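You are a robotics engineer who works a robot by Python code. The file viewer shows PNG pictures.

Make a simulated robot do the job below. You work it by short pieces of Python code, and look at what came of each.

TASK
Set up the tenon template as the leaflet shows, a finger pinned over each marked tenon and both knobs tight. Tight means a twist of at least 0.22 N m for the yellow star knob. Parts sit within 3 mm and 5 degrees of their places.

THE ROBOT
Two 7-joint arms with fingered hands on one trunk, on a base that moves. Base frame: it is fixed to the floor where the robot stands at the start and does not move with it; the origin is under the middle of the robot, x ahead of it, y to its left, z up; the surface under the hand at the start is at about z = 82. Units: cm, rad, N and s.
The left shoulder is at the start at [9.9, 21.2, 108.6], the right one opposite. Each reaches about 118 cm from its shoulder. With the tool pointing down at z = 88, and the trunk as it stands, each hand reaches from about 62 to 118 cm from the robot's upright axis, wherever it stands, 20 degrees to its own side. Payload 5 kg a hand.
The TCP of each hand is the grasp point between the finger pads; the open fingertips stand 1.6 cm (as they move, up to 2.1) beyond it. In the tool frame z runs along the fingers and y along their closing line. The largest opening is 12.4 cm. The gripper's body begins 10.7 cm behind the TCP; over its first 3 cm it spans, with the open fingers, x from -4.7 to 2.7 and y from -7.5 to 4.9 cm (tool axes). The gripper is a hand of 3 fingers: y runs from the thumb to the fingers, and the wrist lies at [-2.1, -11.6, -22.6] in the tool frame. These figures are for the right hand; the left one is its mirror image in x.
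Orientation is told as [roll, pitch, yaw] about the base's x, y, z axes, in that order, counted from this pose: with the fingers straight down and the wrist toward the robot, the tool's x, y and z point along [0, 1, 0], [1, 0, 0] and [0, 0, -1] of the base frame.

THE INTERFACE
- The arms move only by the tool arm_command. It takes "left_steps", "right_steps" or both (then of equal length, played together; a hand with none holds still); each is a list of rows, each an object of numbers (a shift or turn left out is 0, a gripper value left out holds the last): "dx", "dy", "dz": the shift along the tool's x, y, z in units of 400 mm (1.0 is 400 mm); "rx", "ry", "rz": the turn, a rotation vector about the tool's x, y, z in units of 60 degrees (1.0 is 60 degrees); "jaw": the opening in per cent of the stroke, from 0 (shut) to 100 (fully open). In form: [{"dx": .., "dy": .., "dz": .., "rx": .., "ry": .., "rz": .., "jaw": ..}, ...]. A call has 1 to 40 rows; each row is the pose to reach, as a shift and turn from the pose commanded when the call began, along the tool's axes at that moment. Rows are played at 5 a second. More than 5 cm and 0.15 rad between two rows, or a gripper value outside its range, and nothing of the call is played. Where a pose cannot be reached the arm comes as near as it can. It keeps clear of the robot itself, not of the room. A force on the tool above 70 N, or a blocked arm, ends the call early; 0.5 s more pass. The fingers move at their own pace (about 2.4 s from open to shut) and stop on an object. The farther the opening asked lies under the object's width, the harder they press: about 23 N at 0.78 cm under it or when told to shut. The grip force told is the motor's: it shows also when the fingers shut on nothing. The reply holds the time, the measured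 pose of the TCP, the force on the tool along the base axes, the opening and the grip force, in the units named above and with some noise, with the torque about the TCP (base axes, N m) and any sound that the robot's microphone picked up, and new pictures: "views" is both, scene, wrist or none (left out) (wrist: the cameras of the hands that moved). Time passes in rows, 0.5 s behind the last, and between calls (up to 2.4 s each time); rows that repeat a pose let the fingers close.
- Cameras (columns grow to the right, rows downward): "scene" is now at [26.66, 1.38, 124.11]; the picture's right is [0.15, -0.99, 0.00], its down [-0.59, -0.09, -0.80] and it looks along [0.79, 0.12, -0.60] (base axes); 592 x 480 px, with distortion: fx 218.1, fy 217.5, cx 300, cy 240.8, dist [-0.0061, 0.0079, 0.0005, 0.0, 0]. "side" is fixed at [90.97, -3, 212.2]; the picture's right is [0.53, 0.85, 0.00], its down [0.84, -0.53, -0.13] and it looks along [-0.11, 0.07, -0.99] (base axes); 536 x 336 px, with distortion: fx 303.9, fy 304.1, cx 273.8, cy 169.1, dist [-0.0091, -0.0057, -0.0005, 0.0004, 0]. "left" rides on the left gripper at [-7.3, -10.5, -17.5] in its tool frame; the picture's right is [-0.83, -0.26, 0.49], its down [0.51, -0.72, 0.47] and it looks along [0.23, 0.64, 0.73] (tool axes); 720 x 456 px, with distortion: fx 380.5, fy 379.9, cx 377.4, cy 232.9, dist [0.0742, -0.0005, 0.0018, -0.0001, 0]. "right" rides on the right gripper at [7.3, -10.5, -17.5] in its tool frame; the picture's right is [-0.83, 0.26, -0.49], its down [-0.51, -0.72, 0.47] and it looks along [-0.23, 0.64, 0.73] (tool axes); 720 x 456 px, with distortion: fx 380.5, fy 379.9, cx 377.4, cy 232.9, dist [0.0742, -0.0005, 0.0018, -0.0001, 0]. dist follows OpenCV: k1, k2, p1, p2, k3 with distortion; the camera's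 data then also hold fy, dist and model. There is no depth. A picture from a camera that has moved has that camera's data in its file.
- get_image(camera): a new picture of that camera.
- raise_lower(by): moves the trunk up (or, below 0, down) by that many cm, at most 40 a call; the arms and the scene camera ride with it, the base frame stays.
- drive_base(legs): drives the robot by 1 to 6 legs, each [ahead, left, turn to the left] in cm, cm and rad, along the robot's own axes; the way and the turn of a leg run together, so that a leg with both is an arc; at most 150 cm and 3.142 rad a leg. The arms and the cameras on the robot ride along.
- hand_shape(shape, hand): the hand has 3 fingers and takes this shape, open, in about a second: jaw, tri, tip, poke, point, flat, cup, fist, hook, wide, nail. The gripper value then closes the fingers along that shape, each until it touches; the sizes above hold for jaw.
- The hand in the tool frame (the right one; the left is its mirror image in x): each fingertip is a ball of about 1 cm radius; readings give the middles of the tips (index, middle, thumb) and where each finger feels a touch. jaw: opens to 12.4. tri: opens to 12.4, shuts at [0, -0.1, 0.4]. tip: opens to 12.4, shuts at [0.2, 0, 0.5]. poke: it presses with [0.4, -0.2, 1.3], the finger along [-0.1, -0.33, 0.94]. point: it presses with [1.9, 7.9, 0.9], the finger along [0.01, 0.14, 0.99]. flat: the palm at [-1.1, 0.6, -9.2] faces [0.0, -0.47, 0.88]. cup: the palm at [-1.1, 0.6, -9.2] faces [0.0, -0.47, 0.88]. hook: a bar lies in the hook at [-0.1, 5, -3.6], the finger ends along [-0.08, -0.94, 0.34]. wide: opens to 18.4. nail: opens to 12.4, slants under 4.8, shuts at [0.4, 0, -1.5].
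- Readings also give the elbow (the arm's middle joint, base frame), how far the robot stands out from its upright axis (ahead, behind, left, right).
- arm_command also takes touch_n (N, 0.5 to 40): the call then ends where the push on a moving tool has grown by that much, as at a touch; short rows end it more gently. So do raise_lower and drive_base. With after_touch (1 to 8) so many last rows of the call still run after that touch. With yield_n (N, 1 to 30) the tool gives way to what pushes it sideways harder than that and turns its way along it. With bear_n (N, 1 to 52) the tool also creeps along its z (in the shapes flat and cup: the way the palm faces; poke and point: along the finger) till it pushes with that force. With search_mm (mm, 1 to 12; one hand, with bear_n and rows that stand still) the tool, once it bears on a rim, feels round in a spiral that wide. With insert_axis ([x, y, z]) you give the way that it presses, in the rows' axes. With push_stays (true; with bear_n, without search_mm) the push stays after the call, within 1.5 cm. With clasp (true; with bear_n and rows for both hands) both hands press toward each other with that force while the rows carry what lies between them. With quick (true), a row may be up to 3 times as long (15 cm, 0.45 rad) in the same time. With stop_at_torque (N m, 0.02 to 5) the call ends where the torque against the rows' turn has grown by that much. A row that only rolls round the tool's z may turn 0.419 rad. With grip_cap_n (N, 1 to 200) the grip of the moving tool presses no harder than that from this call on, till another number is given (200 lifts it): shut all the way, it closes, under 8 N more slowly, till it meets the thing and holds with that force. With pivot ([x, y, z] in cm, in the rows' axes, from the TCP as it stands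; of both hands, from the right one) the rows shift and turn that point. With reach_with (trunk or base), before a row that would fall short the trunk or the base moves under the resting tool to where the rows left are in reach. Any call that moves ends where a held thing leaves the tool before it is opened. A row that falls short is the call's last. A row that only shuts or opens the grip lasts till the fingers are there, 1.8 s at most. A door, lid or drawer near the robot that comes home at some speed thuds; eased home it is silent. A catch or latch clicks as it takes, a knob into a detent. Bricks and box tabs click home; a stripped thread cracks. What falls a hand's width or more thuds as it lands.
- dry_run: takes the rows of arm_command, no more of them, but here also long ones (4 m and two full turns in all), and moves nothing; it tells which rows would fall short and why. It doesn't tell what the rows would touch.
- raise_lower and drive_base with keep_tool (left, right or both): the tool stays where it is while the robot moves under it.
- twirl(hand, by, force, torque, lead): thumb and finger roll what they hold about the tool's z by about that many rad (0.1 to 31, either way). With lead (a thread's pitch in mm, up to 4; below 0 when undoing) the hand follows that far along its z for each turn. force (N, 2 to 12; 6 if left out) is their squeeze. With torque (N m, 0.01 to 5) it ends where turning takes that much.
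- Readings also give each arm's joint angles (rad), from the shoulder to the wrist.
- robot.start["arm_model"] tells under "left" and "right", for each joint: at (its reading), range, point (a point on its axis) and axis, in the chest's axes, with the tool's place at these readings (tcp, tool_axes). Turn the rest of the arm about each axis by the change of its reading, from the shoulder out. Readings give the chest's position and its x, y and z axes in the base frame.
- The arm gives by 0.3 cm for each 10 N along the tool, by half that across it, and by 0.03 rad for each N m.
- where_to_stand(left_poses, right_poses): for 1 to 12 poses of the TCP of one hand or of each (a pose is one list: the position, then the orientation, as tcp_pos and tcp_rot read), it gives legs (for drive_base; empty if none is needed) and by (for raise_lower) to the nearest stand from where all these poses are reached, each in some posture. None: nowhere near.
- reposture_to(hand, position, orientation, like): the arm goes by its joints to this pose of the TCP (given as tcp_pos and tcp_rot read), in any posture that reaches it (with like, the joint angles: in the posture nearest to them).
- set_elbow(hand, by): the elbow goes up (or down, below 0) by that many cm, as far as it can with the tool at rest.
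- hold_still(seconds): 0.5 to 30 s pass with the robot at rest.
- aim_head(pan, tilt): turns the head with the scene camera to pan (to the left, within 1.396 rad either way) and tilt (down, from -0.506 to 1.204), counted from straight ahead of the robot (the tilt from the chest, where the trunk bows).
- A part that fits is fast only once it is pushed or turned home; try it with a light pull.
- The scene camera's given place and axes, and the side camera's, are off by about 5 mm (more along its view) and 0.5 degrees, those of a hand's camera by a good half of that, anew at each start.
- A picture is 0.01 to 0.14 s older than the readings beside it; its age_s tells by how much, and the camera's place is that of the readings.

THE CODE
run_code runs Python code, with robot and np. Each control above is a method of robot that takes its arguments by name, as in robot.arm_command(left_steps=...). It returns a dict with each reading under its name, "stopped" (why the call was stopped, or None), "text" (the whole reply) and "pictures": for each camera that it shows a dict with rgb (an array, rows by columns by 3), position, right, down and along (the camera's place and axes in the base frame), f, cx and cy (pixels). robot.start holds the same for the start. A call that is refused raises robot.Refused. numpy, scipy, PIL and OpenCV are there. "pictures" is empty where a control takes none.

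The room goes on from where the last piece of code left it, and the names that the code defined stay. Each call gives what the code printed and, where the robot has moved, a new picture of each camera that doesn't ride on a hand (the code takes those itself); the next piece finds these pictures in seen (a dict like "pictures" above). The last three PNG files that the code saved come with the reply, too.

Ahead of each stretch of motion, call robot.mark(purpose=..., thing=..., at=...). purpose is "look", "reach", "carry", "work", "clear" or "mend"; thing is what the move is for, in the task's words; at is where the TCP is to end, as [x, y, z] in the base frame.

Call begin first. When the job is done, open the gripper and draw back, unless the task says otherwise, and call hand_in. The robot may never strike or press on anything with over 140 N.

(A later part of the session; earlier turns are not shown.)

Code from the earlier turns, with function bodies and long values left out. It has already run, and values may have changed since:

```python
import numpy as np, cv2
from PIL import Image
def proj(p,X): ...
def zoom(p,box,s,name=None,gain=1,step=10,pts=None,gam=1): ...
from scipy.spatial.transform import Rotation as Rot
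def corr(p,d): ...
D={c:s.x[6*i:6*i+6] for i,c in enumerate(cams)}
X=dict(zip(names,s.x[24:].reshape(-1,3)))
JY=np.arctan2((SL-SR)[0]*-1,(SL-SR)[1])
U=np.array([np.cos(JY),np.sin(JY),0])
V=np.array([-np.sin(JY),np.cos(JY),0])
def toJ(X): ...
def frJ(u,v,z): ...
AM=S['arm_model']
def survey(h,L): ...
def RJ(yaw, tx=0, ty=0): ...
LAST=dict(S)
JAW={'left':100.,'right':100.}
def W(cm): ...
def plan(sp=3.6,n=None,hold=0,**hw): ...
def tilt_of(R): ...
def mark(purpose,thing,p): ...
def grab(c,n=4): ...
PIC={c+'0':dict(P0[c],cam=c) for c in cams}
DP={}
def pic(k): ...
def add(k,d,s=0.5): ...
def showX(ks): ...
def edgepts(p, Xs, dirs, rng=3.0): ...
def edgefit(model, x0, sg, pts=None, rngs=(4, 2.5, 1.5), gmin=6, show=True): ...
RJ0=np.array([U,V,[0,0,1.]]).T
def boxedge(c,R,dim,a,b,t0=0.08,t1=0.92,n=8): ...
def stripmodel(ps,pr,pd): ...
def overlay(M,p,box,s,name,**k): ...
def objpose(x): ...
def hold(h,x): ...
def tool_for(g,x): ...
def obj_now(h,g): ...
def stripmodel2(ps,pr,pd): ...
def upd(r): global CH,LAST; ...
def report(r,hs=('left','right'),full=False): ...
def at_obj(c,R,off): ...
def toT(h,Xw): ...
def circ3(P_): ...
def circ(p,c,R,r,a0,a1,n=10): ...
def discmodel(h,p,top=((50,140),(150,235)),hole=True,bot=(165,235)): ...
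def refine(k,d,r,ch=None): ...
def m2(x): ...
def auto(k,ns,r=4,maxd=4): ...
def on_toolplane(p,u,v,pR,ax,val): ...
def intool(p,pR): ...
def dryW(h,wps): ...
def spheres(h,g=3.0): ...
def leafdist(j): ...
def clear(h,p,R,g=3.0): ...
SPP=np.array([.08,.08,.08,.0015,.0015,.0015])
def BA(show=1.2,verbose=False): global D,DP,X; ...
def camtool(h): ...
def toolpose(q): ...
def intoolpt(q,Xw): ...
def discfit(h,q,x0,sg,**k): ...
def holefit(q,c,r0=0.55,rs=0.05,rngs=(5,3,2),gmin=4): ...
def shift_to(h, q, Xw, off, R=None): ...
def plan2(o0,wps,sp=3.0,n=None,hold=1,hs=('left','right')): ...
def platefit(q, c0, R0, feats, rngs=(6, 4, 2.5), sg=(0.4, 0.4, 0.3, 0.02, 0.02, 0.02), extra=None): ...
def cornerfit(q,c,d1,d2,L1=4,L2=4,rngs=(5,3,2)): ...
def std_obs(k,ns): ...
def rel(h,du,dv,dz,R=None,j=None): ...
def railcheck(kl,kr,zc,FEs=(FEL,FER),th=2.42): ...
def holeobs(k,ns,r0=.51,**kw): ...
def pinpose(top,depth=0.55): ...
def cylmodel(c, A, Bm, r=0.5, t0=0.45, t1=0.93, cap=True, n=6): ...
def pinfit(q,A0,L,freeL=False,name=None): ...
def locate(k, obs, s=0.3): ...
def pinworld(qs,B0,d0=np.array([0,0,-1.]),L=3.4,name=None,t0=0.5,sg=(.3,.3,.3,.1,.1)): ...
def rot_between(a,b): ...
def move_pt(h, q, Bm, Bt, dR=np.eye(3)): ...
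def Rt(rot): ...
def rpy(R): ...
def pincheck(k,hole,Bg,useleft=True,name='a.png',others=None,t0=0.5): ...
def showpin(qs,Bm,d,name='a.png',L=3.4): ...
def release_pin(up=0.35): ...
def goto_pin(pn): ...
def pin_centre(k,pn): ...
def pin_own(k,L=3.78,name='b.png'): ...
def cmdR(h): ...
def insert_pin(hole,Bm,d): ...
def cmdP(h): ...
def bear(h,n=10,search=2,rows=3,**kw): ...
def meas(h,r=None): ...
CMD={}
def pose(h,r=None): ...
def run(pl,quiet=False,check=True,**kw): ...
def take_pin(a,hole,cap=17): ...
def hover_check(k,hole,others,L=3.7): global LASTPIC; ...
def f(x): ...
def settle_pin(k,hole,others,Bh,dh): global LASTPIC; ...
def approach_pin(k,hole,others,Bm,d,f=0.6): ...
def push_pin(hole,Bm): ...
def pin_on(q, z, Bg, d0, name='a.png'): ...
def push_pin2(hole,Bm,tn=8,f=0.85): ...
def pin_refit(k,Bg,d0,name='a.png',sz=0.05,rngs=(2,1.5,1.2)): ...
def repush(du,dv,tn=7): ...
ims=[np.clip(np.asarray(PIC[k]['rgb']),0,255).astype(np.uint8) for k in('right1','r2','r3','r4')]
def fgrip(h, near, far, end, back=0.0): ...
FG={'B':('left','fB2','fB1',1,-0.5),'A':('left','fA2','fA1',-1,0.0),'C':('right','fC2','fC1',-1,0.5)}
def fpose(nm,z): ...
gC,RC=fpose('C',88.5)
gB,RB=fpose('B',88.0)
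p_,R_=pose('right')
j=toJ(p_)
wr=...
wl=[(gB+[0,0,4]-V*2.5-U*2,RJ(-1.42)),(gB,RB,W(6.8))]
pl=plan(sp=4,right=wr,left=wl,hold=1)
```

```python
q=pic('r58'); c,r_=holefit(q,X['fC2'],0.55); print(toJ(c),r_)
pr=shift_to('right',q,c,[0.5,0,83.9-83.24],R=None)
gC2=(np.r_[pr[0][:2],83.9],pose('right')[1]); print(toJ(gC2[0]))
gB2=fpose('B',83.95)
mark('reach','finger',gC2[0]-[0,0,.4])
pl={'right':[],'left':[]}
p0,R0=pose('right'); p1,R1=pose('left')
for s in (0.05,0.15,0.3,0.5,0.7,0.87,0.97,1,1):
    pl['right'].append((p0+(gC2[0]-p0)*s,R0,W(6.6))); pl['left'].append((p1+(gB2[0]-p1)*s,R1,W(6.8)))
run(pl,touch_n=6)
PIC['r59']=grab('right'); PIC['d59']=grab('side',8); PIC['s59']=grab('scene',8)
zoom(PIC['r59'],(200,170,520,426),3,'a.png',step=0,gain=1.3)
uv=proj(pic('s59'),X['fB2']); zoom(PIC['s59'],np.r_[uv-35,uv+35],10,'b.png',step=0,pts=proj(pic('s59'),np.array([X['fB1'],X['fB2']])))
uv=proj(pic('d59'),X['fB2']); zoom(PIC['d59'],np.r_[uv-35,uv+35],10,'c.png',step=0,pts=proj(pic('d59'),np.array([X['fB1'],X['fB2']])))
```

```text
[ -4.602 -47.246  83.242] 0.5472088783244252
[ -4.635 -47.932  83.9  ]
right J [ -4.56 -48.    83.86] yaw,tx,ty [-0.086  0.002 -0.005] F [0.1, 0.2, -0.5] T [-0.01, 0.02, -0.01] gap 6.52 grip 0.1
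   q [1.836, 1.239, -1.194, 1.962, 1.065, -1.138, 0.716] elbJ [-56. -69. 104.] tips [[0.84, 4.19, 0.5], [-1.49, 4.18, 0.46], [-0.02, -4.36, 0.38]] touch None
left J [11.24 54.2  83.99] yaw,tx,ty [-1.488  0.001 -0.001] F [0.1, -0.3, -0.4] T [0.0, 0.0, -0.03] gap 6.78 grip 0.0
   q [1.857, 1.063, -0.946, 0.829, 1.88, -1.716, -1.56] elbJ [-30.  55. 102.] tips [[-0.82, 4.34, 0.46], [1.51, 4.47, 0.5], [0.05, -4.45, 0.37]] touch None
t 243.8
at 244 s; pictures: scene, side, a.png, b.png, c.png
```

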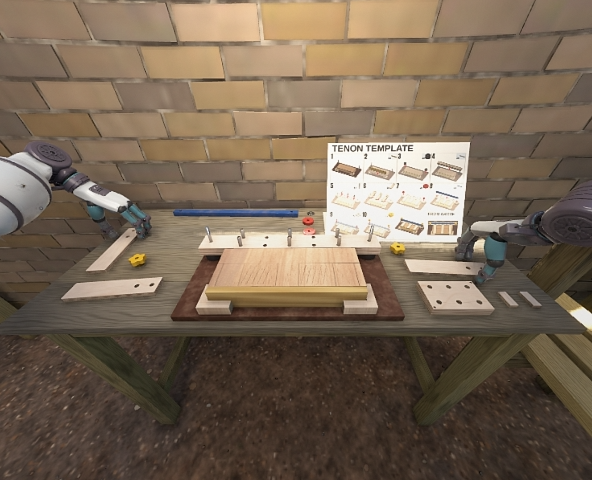

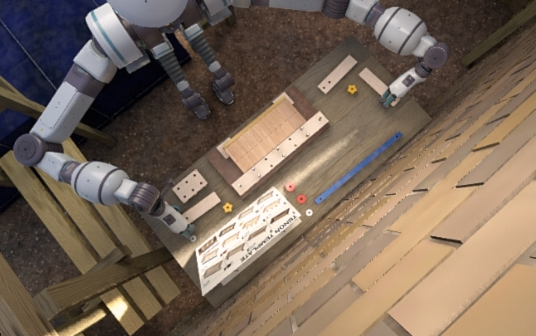

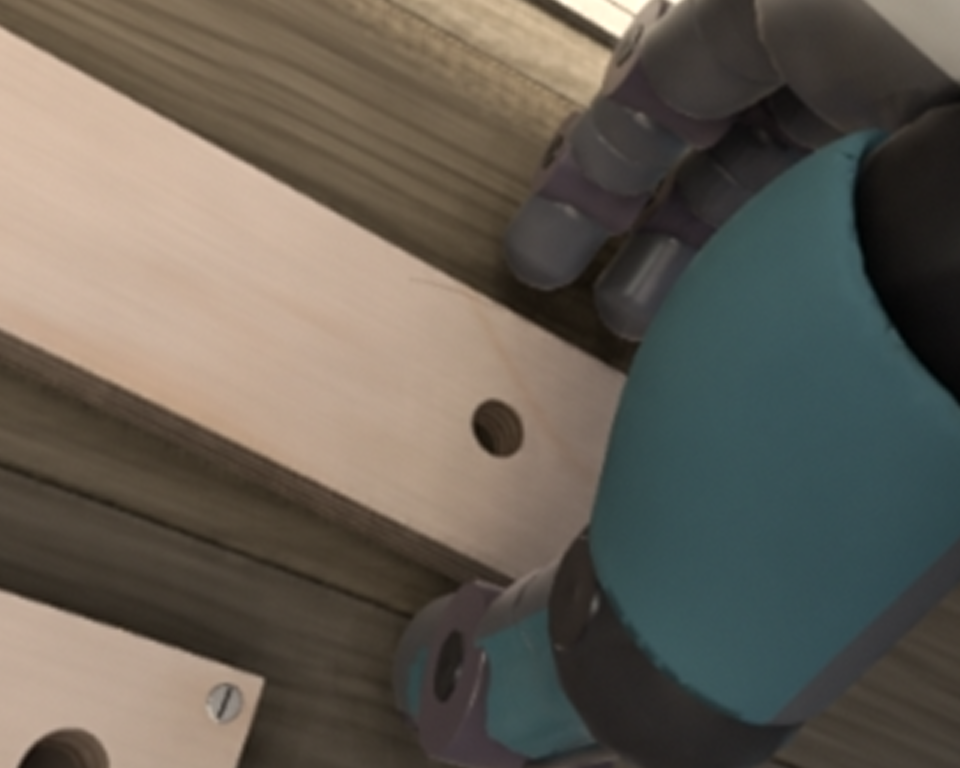

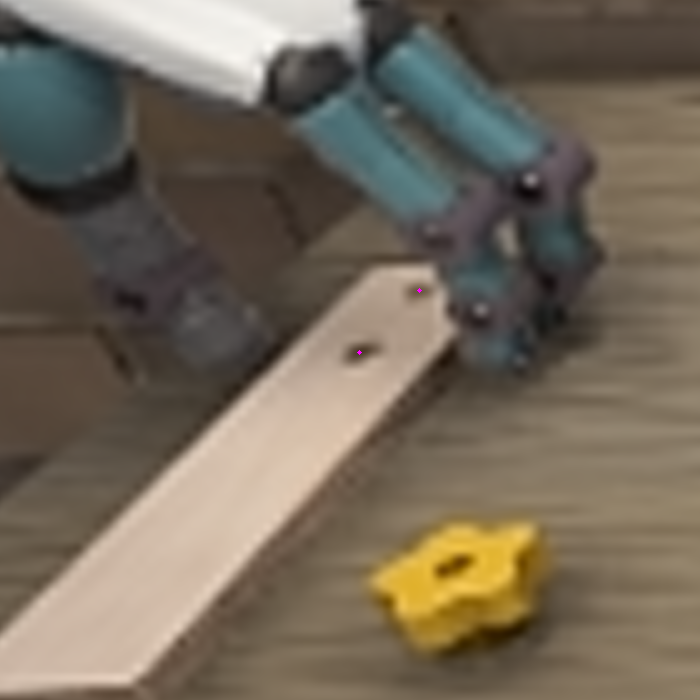

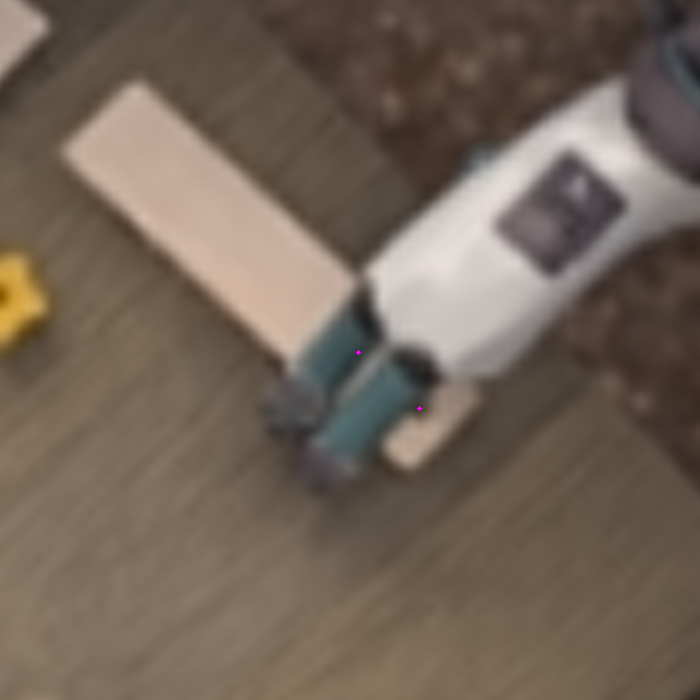

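```python
r=upd(robot.arm_command(left_steps=[{}]*3,right_steps=[{}]*3,bear_n=2)); CMD.clear(); report(dict(LAST,**r))
pL,RL=pose('left'); pR,RR=pose('right'); print(toJ(pL),toJ(pR))
```

```text
left J [11.22 54.28 83.78] yaw,tx,ty [-1.488  0.001 -0.001] F [-0.06, 0.31, -0.19] T [0.0, 0.0, 0.01] gap 6.78 grip 0.1
   q [1.854, 1.063, -0.944, 0.829, 1.88, -1.714, -1.564] elbJ [-31.  55. 102.] tips [[-0.82, 4.34, 0.46], [1.51, 4.47, 0.5], [0.05, -4.45, 0.37]] touch None
right J [ -4.54 -47.91  83.69] yaw,tx,ty [-0.086  0.002 -0.005] F [0.28, 0.39, -0.13] T [-0.02, 0.03, 0.04] gap 6.52 grip 0.1
   q [1.833, 1.239, -1.196, 1.962, 1.061, -1.133, 0.716] elbJ [-56. -69. 104.] tips [[0.84, 4.19, 0.5], [-1.49, 4.18, 0.46], [-0.02, -4.36, 0.38]] touch None
t 244.9
[11.163 54.215 83.703] [ -4.528 -47.967  83.59 ]
at 245 s; pictures: scene, side
```

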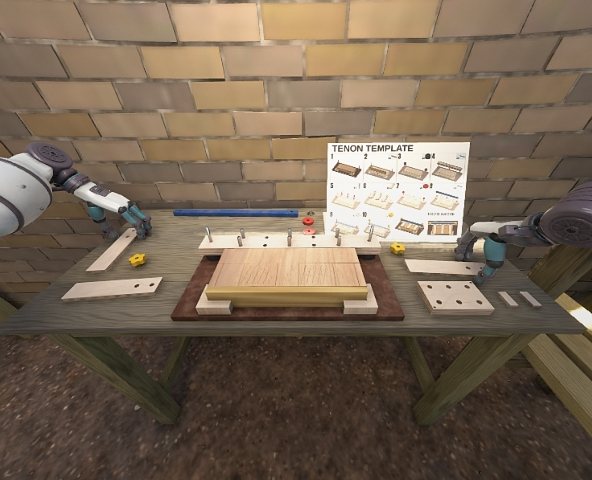

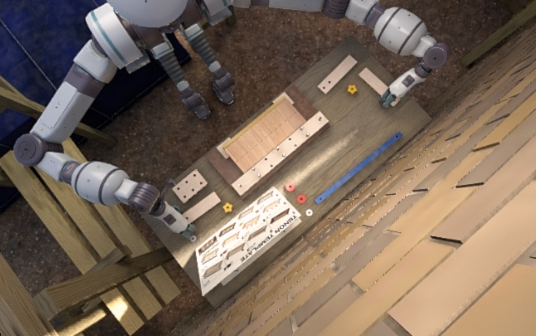

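```python
rows=[{}]*5+[{'jaw':W(3.8)}]*2
r=upd(robot.arm_command(left_steps=rows,right_steps=rows,bear_n=3)); CMD.clear(); JAW['left']=JAW['right']=W(3.8); report(dict(LAST,**r))
PIC['r60']=grab('right'); zoom(PIC['r60'],(200,170,520,426),3,'a.png',step=0,gain=1.3)
```

```text
left J [11.14 54.16 83.62] yaw,tx,ty [-1.488 -0.001 -0.001] F [0.03, -0.17, 2.53] T [-0.12, 0.0, -0.05] gap 4.79 grip 20.1
   q [1.852, 1.061, -0.942, 0.827, 1.881, -1.714, -1.564] elbJ [-31.  55. 102.] tips [[-0.88, 3.26, 0.51], [1.61, 3.37, 0.37], [-0.05, -3.61, 0.38]] touch [[-1.24, 3.29, 1.38], [1.42, 2.44, 0.41], [0.03, -2.61, 0.43]]
right J [ -4.51 -47.97  83.63] yaw,tx,ty [-0.084  0.002 -0.003] F [-0.28, -0.13, 2.71] T [-0.01, 0.05, 0.02] gap 4.82 grip 22.6
   q [1.831, 1.237, -1.194, 1.96, 1.063, -1.134, 0.716] elbJ [-56. -69. 103.] tips [[0.88, 3.25, 0.48], [-1.59, 3.23, 0.38], [-0.02, -3.39, 0.25]] touch [[0.85, 2.6, 0.56], [-1.48, 2.45, 0.38], [0.12, -2.69, 0.53]]
t 246.8
at 247 s; pictures: scene, side, a.png
```

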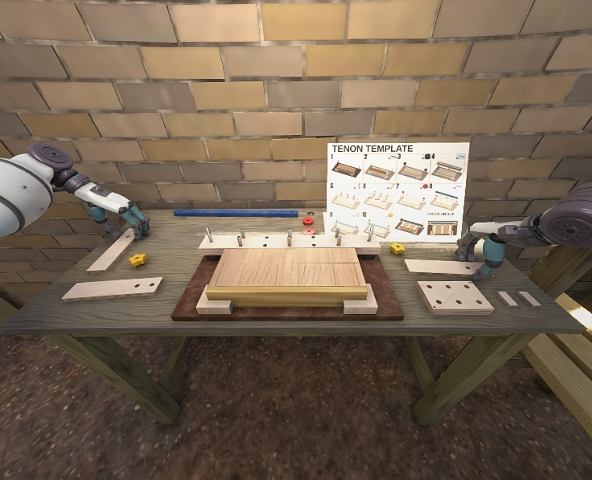

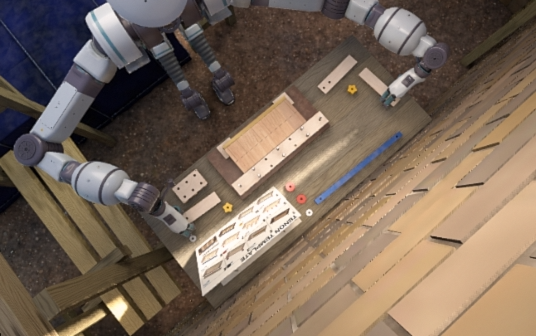

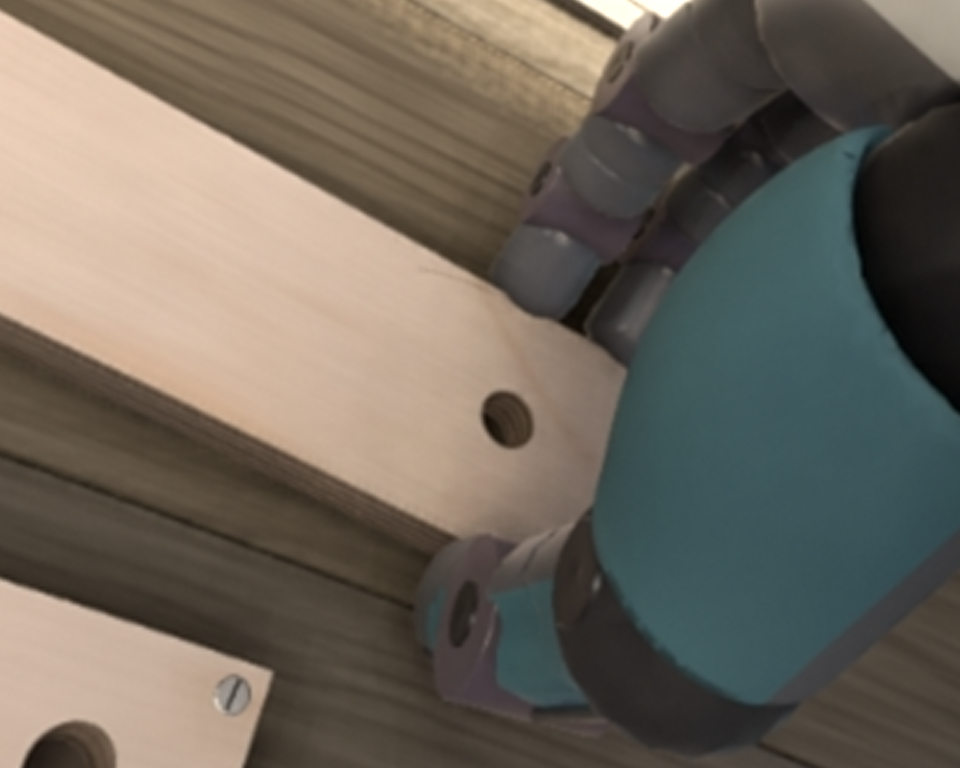

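```python
pL,RL=pose('left'); pR,RR=pose('right')
mark('carry','finger',frJ(-1,-12.8,89.3))
zs=(0.15,0.4,0.8,1.3,1.8,2.0,2.0,2.0)
run({'left':[(pL+[0,0,z],RL,W(3.8)) for z in zs],'right':[(pR+[0,0,z],RR,W(3.8)) for z in zs]})
PIC['r61']=grab('right'); PIC['s61']=grab('scene',8)
zoom(PIC['r61'],(0,0,720,456),1.4,'a.png',step=0,gain=1.2)
Image.fromarray(np.hstack([zoom(PIC['s61'],(70,200,170,290),6,None,step=0),zoom(PIC['s61'],(400,210,510,300),6,None,step=0)])).save('b.png')
```

```text
left J [11.15 54.2  85.35] yaw,tx,ty [-1.488  0.001 -0.   ] F [0.04, -0.35, -0.79] T [0.02, -0.05, 0.0] gap 4.28 grip 15.7
   q [1.873, 1.065, -0.934, 0.834, 1.871, -1.735, -1.548] elbJ [-31.  56. 103.] tips [[-0.71, 3.01, 0.47], [1.59, 3.07, 0.5], [0.01, -3.5, 0.25]] touch [[-0.84, 2.27, 0.5], [1.49, 2.38, 0.55], [-0.04, -2.68, 0.53]]
right J [ -4.45 -47.91  85.44] yaw,tx,ty [-0.087 -0.     0.001] F [0.53, -0.19, -0.62] T [-0.05, 0.0, 0.02] gap 4.44 grip 18.5
   q [1.848, 1.237, -1.175, 1.96, 1.089, -1.159, 0.703] elbJ [-56. -69. 104.] tips [[0.83, 3.05, 0.44], [-1.43, 3.23, 0.37], [-0.02, -3.39, 0.25]] touch [[0.77, 2.42, 0.48], [-1.48, 2.46, 0.32], [0.01, -2.62, 0.44]]
t 248.7
at 249 s; pictures: scene, side, a.png, b.png
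```

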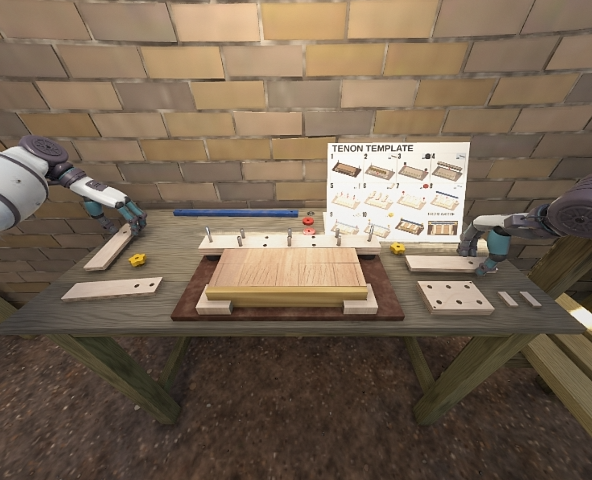

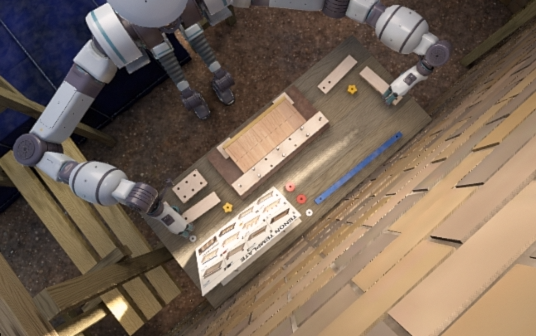

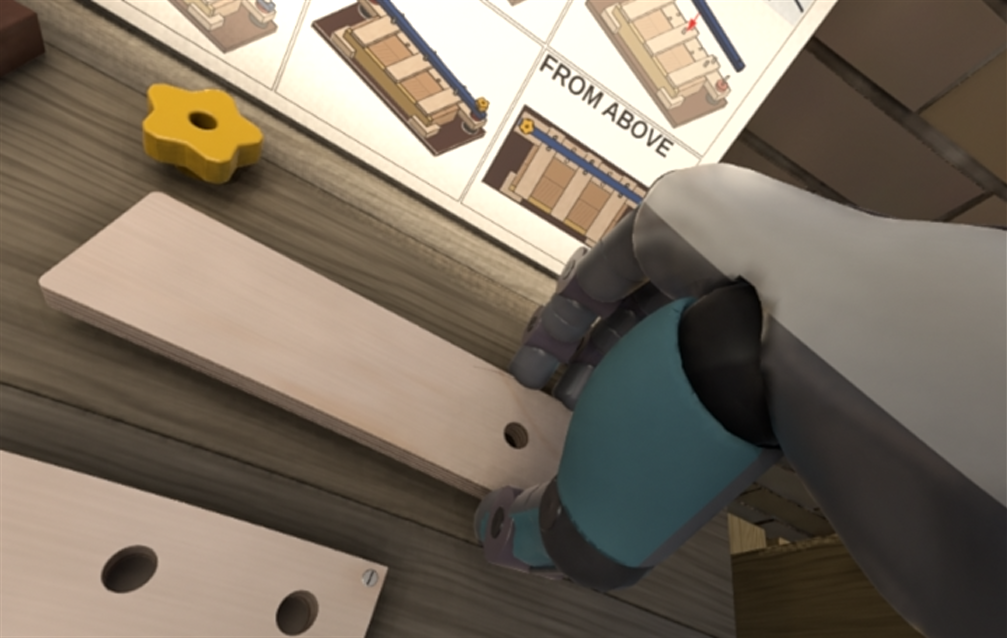

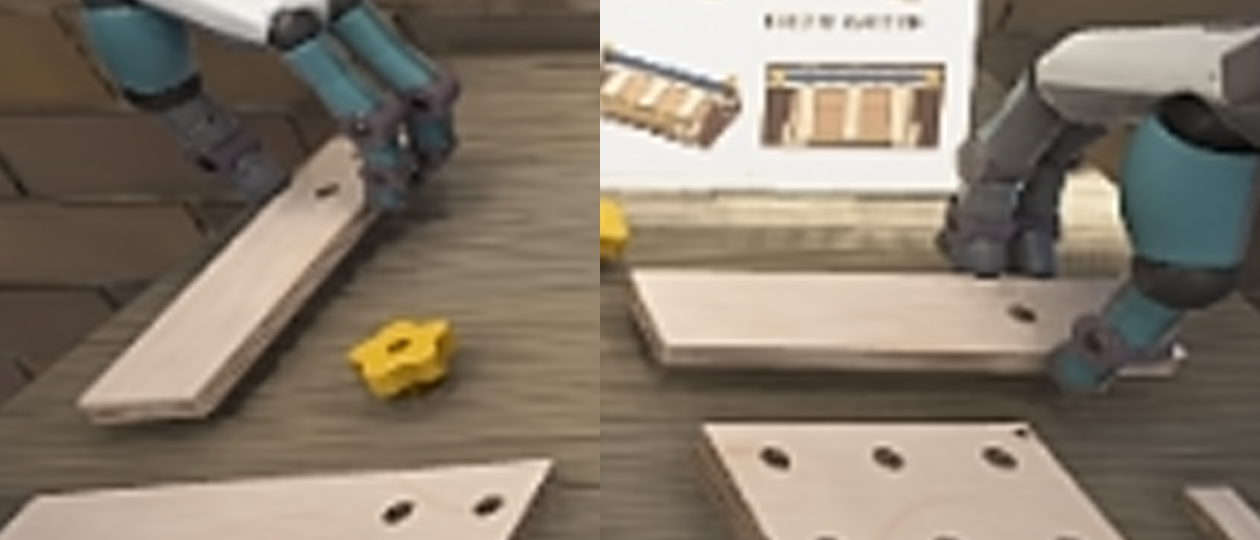

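```python
FD=dict(tail=-15.75,end=5.25,w=2.475,t=1.2,rh=0.55)
def fmodel(q,c,R,parts=('e+','e-','tail','hn'),xr=(-14.8,-2.0),fd=None):
    # finger frame: origin top of near hole, x toward the hole end, z up
    fd=fd or FD; o=[]; xs=np.linspace(*xr,10); cam=R.T@(q['position']-c)
    def seg(P,d): o.append((q,c+np.array(P)@R.T,np.tile(R@np.array(d,float),(len(P),1))))
    for s,nm in((1,'e+'),(-1,'e-')):
        if nm in parts: seg([[x,s*fd['w'],0] for x in xs],[1,0,0])
        if 'b'+nm[1] in parts: seg([[x,s*fd['w'],-fd['t']] for x in xs],[1,0,0])
    ys=np.linspace(-1.9,1.9,6)
    if 'tail' in parts: seg([[fd['tail'],y,0] for y in ys],[0,1,0])
    if 'tailb' in parts: seg([[fd['tail'],y,-fd['t']] for y in ys],[0,1,0])
    if 'end' in parts: seg([[fd['end'],y,0] for y in ys],[0,1,0])
    if 'hn' in parts: o.append(circ(q,c,R,fd['rh'],0,2*np.pi*15/16,16))
    if 'hf' in parts: o.append(circ(q,c+3.6*R[:,0],R,fd['rh'],0,2*np.pi*15/16,16))
    return o
def ffit(views,c0,R0,sg=(.3,.3,.3,.05,.1,.05),rngs=(8,6,4,2.5,1.5),name=None,gmin=4):
    def ps(x): return c0+x[:3],R0@Rot.from_rotvec(x[3:6]).as_matrix()
    def m(x):
        c,R=ps(x); o=[]
        for v in views: o+=fmodel(v[0],c,R,*v[1:])
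        return o
    x=edgefit(m,np.zeros(6),sg,rngs=rngs,gmin=gmin); c,R=ps(x)
    if name:
        ims=[]
        for v in views:
            q=v[0]; uv=np.vstack([proj(q,Xs) for q_,Xs,ds in m(x) if q_ is q]); lo=uv.min(0)-12; hi=uv.max(0)+12; s=min(560/(hi[1]-lo[1]),900/(hi[0]-lo[0]))
            im=zoom(q,np.r_[lo,hi],s,None,step=0,pts=uv); ims.append(np.pad(im,((0,max(0,570-im.shape[0])),(0,4),(0,0)))[:570])
        Image.fromarray(np.hstack(ims)).save(name)
    return c,R
def fR(a):
    a=np.array(a,float); a[2]=0; a/=np.linalg.norm(a); return np.array([a,np.cross([0,0,1],a),[0,0,1]]).T
def fshow(c,R): print('hole',toJ(c),'axis',RJ0.T@R[:,0],'normal',RJ0.T@R[:,2])
q=pic('r59'); c0=holefit(q,X['fC2'],0.55)[0]; R0=fR(X['fC1']-X['fC2'])
def m(x):
    fd=dict(FD,tail=x[3],w=x[4]); return fmodel(q,c0+[x[0],x[1],0],R0@Rot.from_rotvec([0,0,x[2]]).as_matrix(),fd=fd)
x=edgefit(m,[0,0,0,-15.75,2.475],[.2,.2,.03,.3,.05],rngs=(6,4,2.5,1.5)); print(x); overlay(m(x),q,(0,100,460,400),2.2,'a.png')
FD['tail'],FD['w']=x[3],x[4]
cC,RCp=c0+[x[0],x[1],0],R0@Rot.from_rotvec([0,0,x[2]]).as_matrix()
c,R=ffit([(pic('r61'),)],cC+[0,0,1.8],RCp@Rot.from_rotvec([0,-0.04,0]).as_matrix(),name='b.png',rngs=(14,10,6,4,2.5,1.5)); fshow(c,R); cC1,RC1=c,R
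```

```text
res [('ri', 0.01), ('ri', -0.01), ('ri', -0.0), ('ri', 0.03)]
[ -0.001  -0.      0.015 -15.77    2.495]
res [('ri', -0.03), ('ri', -0.02), ('ri', -0.0), ('ri', 0.05)]
hole [ -4.385 -47.331  84.976] axis [-0.073 -0.997  0.037] normal [0.007 0.036 0.999]
at 249 s; pictures: a.png, b.png
```

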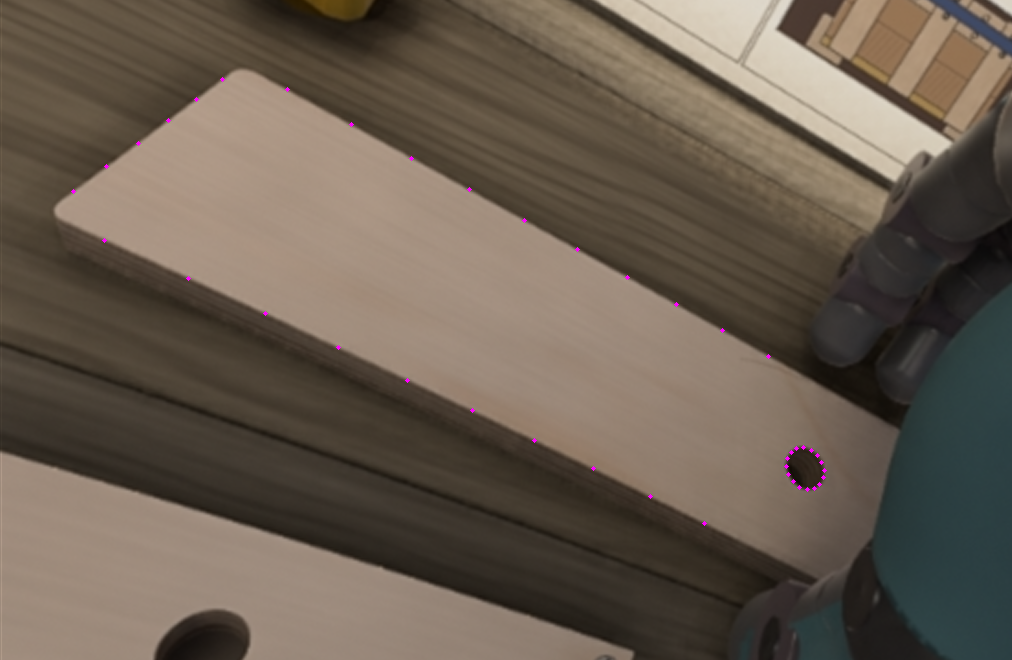

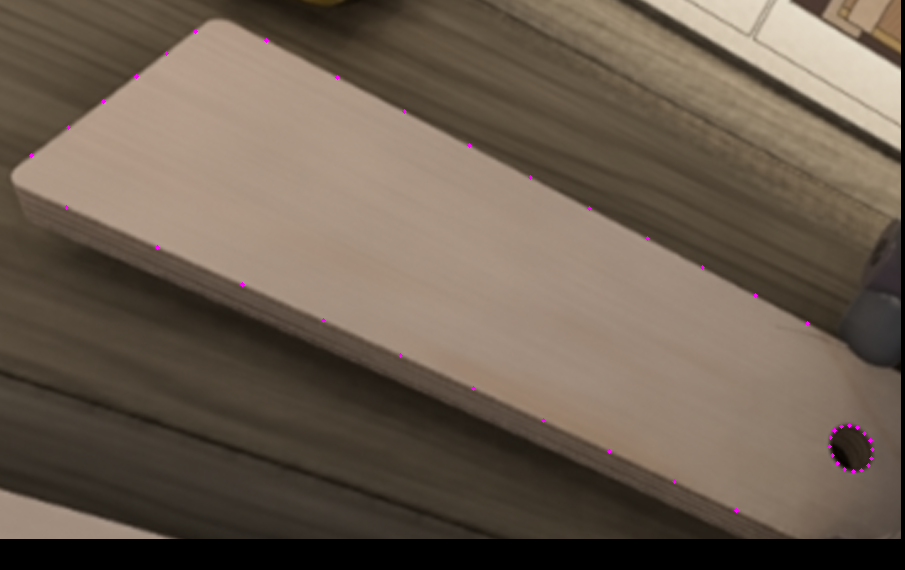

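```python
PIC['d61']=grab('side',8)
R0=fR(X['fB1']-X['fB2'])
c,R=ffit([(pic('s59'),('e+','e-','tail','hn')),(pic('d59'),('e+','e-','tail'),(-14.8,-4))],X['fB2'],R0,sg=(.3,.3,.1,.01,.01,.05),name='a.png'); fshow(c,R); cB0,RB0=c,R
c,R=ffit([(pic('s61'),('e+','e-','tail','hn')),(pic('d61'),('e+','e-','tail'),(-14.8,-4))],cB0+[0,0,1.7],RB0@Rot.from_rotvec([0,-0.06,0]).as_matrix(),sg=(.3,.3,.3,.05,.1,.05),name='b.png'); fshow(c,R); cB1,RB1=c,R
```

```text
res [('sc', 0.04), ('sc', -0.05), ('sc', -0.05), ('sc', 0.36), ('si', 0.12), ('si', -0.04), ('si', -0.03)]
hole [10.675 54.159 83.121] axis [ 0.996  0.085 -0.006] normal [ 0.006 -0.001  1.   ]
res [('sc', 0.09), ('sc', 0.06), ('sc', 0.0), ('sc', 0.45), ('si', 0.18), ('si', -0.17), ('si', -0.03)]
hole [10.68  54.262 84.786] axis [0.995 0.091 0.027] normal [-0.026 -0.007  1.   ]
at 249 s; pictures: a.png, b.png
```

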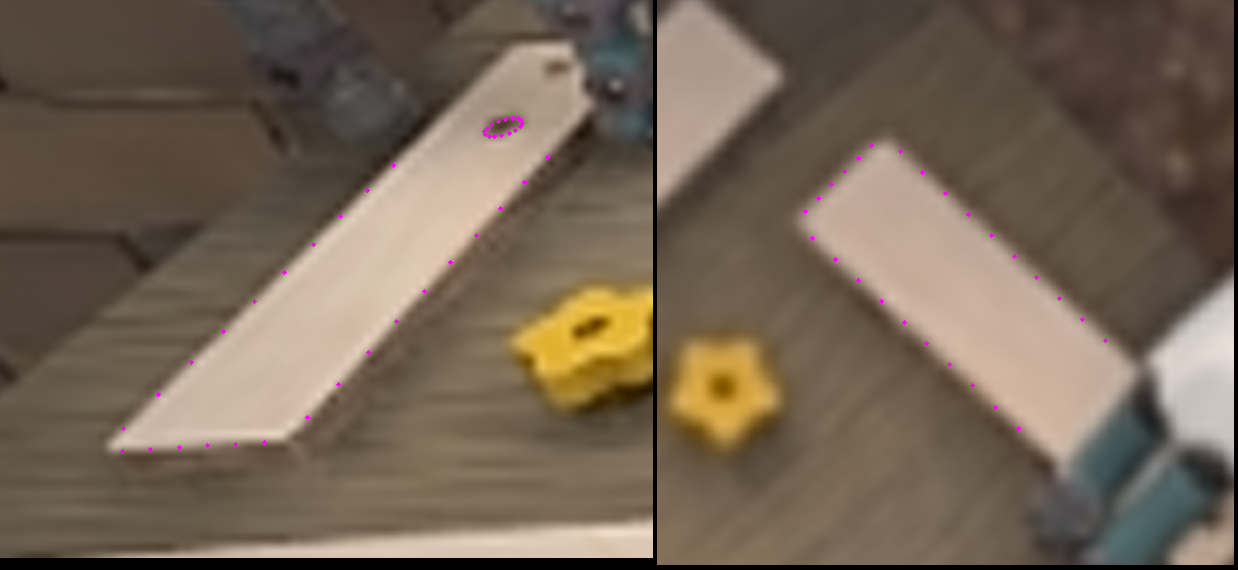

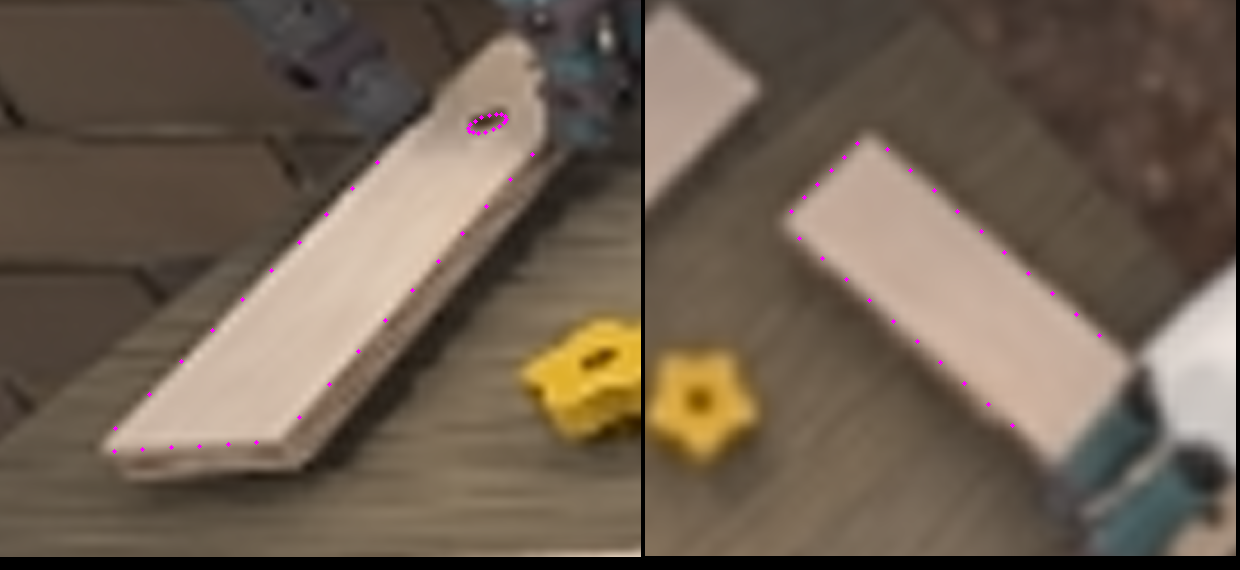

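```python
def inhand(h,q,c,R):
    pc,Rc_=toolpose(q); return Rc_.T@(c-pc),Rc_.T@R
def tool_for(ih,c,R):
    Rt_=R@ih[1].T; return c-Rt_@ih[0],Rt_
def station(n): 
    a,b=X['h%dn'%n],X['h%df'%n]; return a.copy(),fR(b-a)
IHC=inhand('right',pic('r61'),cC1,RC1); print(IHC)
c5,R5=station(5); ph,Rh=tool_for(IHC,c5+[0,0,2.75+1.2+0.6],R5); print(toJ(ph),tilt_of(Rh))
pR,RR=pose('right'); pL,RL=pose('left')
wr=[(pR+[0,0,4]+V*0.7,RJ(0.05)),(frJ(-3.8,-36,96),RJ(0.85)),(frJ(-1.6,-21,97.2),RJ(1.45,0,0.02)),(ph+[0,0,2.3]-V*0.8,Rh),(ph+[0,0,0.8],Rh),(ph,Rh)]
wl=[(pL+[0,0,4]-V*0.8,RL),(frJ(6,42,95.5),RJ(-1.53)),(frJ(0.5,24,97.5),RJ(-1.57)),(frJ(-0.5,17,97.5),RJ(-1.57))]
mark('carry','finger',ph-[0,0,3.3])
pl=plan(sp=3.4,right=wr,left=wl,hold=2); print(len(pl['right'])); run(pl)
PIC['r62']=grab('right'); PIC['l62']=grab('left'); PIC['s62']=grab('scene',8)
Image.fromarray(np.hstack([zoom(PIC[k],(0,0,720,456),1.1,None,step=0,gain=1.1) for k in('l62','r62')])).save('a.png')
```

```text
(array([ 0.516, -0.023,  0.391]), array([[-0.999,  0.012,  0.038],
       [ 0.013,  1.   ,  0.001],
       [-0.038,  0.002, -0.999]]))
[ -0.945 -12.756  93.746] [ 1.562 -0.001  0.038]
22
right J [ -0.92 -12.75  93.85] yaw,tx,ty [1.565 0.    0.034] F [0.73, -0.2, -1.18] T [0.04, -0.02, 0.04] gap 4.44 grip 19.1
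   q [2.012, 0.585, -1.131, 1.595, 1.866, -1.436, -0.7] elbJ [-30. -52. 102.] tips [[0.83, 3.05, 0.44], [-1.43, 3.23, 0.37], [-0.02, -3.39, 0.25]] touch [[0.88, 2.44, 0.49], [-1.44, 2.44, 0.39], [-0.03, -2.62, 0.4]]
left J [-0.46 17.03 97.32] yaw,tx,ty [-1.565 -0.002 -0.002] F [0.11, 0.05, -0.65] T [0.01, -0.02, 0.01] gap 4.24 grip 14.0
   q [1.901, 1.049, -0.925, 1.754, 1.929, -1.489, -0.707] elbJ [-30.  55. 103.] tips [[-0.92, 2.98, 0.5], [1.59, 3.07, 0.5], [0.0, -3.53, 0.45]] touch [[-0.87, 2.24, 0.52], [1.52, 2.32, 0.48], [0.08, -2.65, 0.49]]
t 253.2
at 253 s; pictures: scene, side, a.png
```

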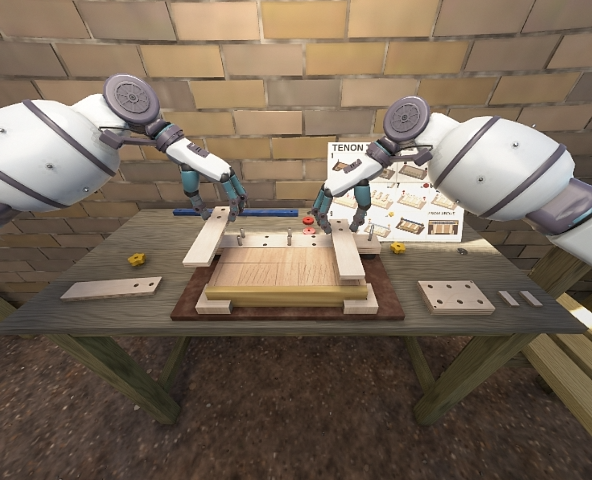

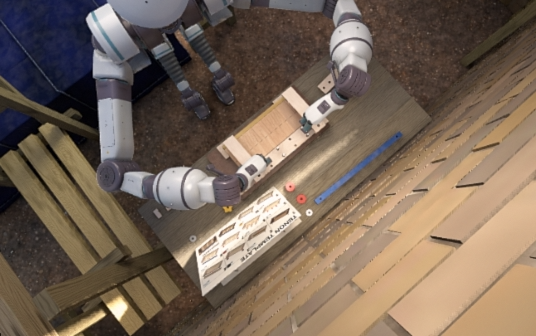

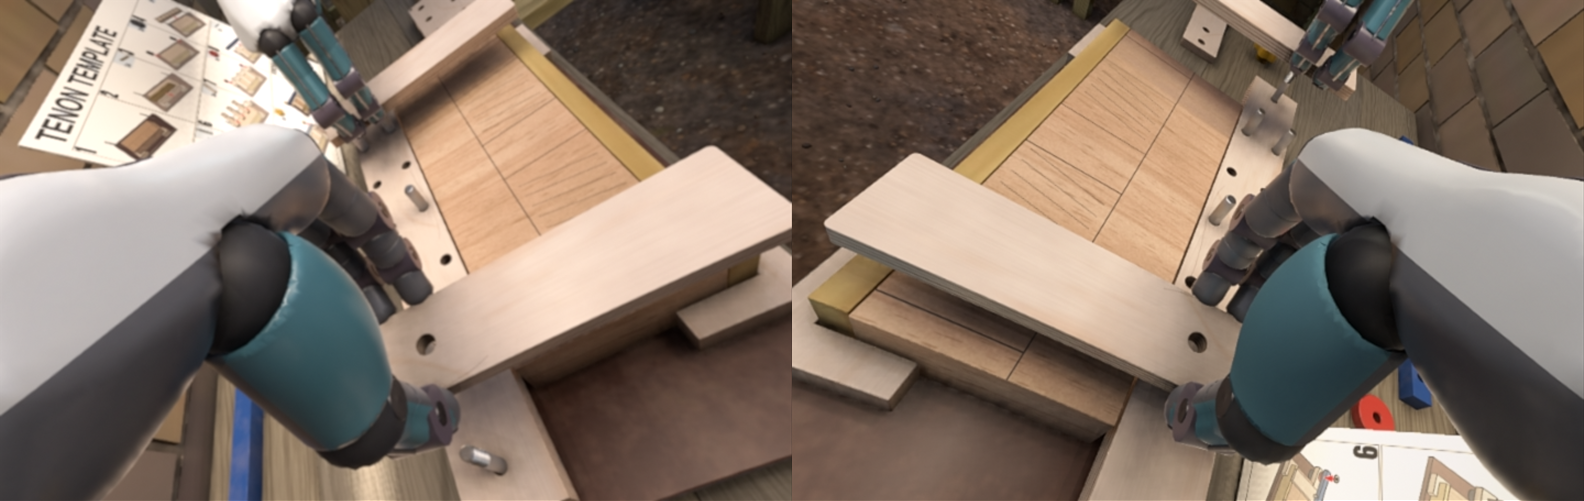

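```python
print({k:np.round(toJ(v),2).tolist() for k,v in X.items() if not(k[0] in 'fhr')})
q=pic('r62'); zoom(q,(0,0,480,456),2.4,'a.png',step=0,gain=1.1,pts=proj(q,np.array([v for k,v in X.items() if not(k[0] in 'fr') and (v-q['position'])@q['along']>5])))
print(SPP)
```

```text
{'blueR': [25.56, 0.88, 83.82], 'blueL': [26.85, 43.8, 83.81], 'blkN': [1.34, 33.96, 84.66], 'blkF': [24.27, 50.72, 84.68], 'knobL': [-1.45, 43.09, 84.52], 'knobR': [3.25, -31.24, 84.53], 'washF': [26.99, -6.48, 82.24], 'washR': [3.58, -50.93, 82.24], 'studLt': [0.22, 21.58, 93.52], 'studRt': [0.34, -21.3, 93.51], 'studLb': [0.21, 21.6, 83.9], 'studRb': [0.34, -21.31, 83.89], 'wpFR': [-2.74, -16.84, 88.87], 'wpNR': [-15.71, -16.82, 88.87], 'baseFR': [4.67, -24.75, 83.88], 'baseFL': [4.56, 25.04, 83.88], 'baseNR': [-19.64, -24.71, 83.88], 'stopRo': [-19.13, -18.85, 86.29], 'stopRi': [-17.36, -16.88, 86.29], 'pinF1': [-12.05, -33.41, 87.0], 'pinF2': [-11.99, -37.83, 87.0], 'pinF3': [-12.01, -42.21, 87.0], 'pinN1': [-16.38, -33.41, 87.0], 'pinN2': [-16.35, -37.81, 87.0], 'pinN3': [-16.38, -42.22, 87.0], 'blockFL': [-10.2, -31.31, 84.31], 'stripN': [-4.8, -59.93, 86.71], 'stripFo': [28.81, -59.92, 86.7], 'leafL': [8.67, -10.8, 82.36], 'leafR': [7.75, -52.87, 82.3], 'stripNb': [-5.23, -57.86, 82.38], 'sun1': [12.13, -59.39, 87.6], 'sun2': [11.71, -58.05, 87.23], 'sun3': [8.89, -57.9, 82.44], 'wpFL': [-2.79, 17.11, 88.85], 'stopLi': [-17.4, 17.05, 86.29], 'stopLin': [-17.42, 12.11, 86.29], 'stopLino': [-19.25, 12.11, 86.29], 'stopRin': [-17.39, -11.82, 86.29], 'stopRino': [-19.21, -11.8, 86.3], 'barLf': [28.05, 46.26, 83.81], 'barLn': [25.81, 46.32, 83.82]}
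[0.08  0.08  0.08  0.002 0.002 0.002]
at 253 s; pictures: a.png
```

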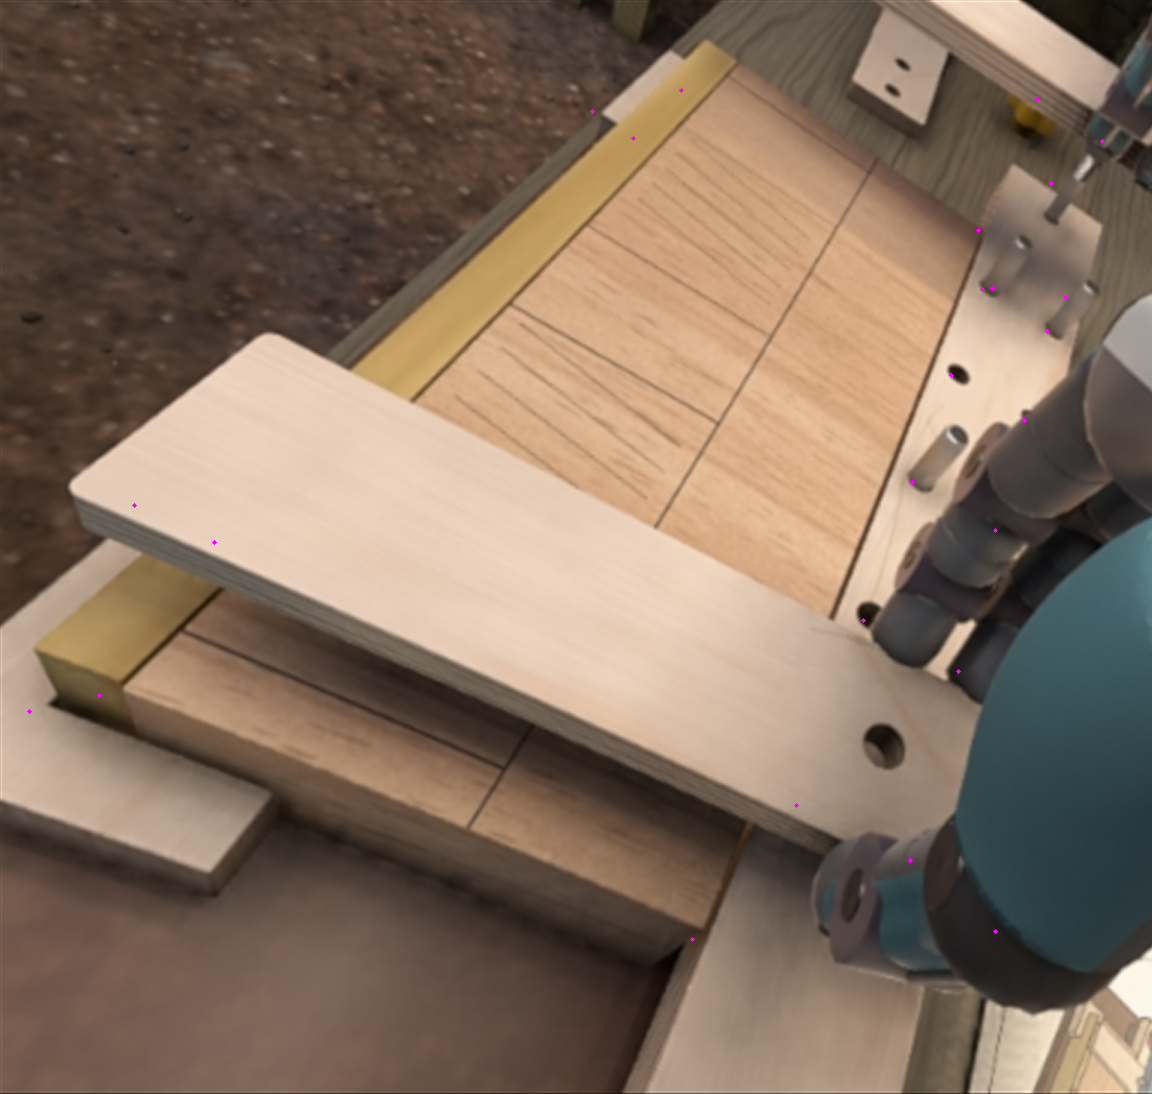

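```python
def jline(q,a,b,t0,t1,n=8):
    a=X[a] if isinstance(a,str) else a; b=X[b] if isinstance(b,str) else b; d=(b-a)/np.linalg.norm(b-a)
    return (q,a+np.linspace(t0,t1,n)[:,None]*(b-a),np.tile(d,(n,1)))
def jpin(q,n_,t0=0.1,t1=0.85,base=True):
    top=X[n_]+[0,0,2.75]; b=X[n_]; o=cylmodel(q,top,b,t0=t0,t1=t1,cap=False,n=4); ax=np.array([0,0,-1.]); s=np.cross(ax,b-q['position']); s/=np.linalg.norm(s); w=np.cross(s,ax)
    if w@(b-q['position'])>0: w=-w
    if base: o.append(circ(q,b,np.array([s,w,ax]).T,0.52,np.radians(20),np.radians(160),6))
    return o
def jhole(q,n_,a0=0,a1=345,n=12): return circ(q,X[n_],RJ0,0.51,np.radians(a0),np.radians(a1),n)
def register(k,feat,name=None,rngs=(7,5,3,2,1.5),box=None,s=2):
    h=PIC[k]['cam']; m=lambda x:feat(corr(PIC[k],D[h]+x))
    x=edgefit(m,DP.get(k,np.zeros(6))*0,SPP*1.6,rngs=rngs,gmin=4); DP[k]=x; print(k,np.round(x[:3],2),np.round(x[3:]*1e3,1))
    if name:
        q=pic(k); uv=np.vstack([proj(q,Xs) for q_,Xs,ds in feat(q)])
        if box is None: box=np.r_[np.maximum(uv.min(0)-15,0),uv.max(0)+15]
        zoom(q,box,min(1100/(box[2]-box[0]),1000/(box[3]-box[1])),name,step=0,pts=uv)
wpNL=X['wpFL']+(X['wpNR']-X['wpFR'])
def feat5(q): return [jhole(q,'h2n'),jhole(q,'h4n',70,230,7)]+jpin(q,'h3n')+jpin(q,'h1n')+[jline(q,'wpNR','wpFR',.05,.95,12),jline(q,wpNL,'wpFL',.05,.95),jline(q,'stopRin','stopRino',.1,.9,1)][:2]+[jline(q,'wpFR','wpFL',.01,.06,4)]
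register('r62',feat5,'a.png')
q=pic('r62'); pc,Rc_=toolpose(q); print('e',RJ0.T@(pc-pose('right')[0]))
c,R=ffit([(q,)],pc+Rc_@IHC[0],Rc_@IHC[1],sg=(.1,.1,.1,.02,.03,.03),rngs=(5,3,2,1.5),name='b.png'); fshow(c,R); print(inhand('right',q,c,R)); print(toJ(c5),RJ0.T@R5[:,0])
```

```text
res [('ri', 0.25), ('ri', -0.46), ('ri', -0.71), ('ri', -0.45), ('ri', 0.09), ('ri', 0.76), ('ri', 0.7), ('ri', -0.31), ('ri', -0.03), ('ri', -0.15), ('ri', -0.8)]
r62 [-0.28  0.1  -0.2 ] [ 0.2 -1.3  3.1]
e [ 0.04  -0.156  0.078]
res [('ri', -0.01), ('ri', 0.02), ('ri', 0.0), ('ri', 0.05)]
hole [ -1.427 -12.913  93.409] axis [1.    0.002 0.008] normal [-0.008  0.003  1.   ]
(array([ 0.506, -0.007,  0.434]), array([[-0.999,  0.013,  0.045],
       [ 0.013,  1.   ,  0.004],
       [-0.045,  0.004, -0.999]]))
[ -1.476 -12.774  88.825] [1.    0.004 0.   ]
at 253 s; pictures: a.png, b.png
```

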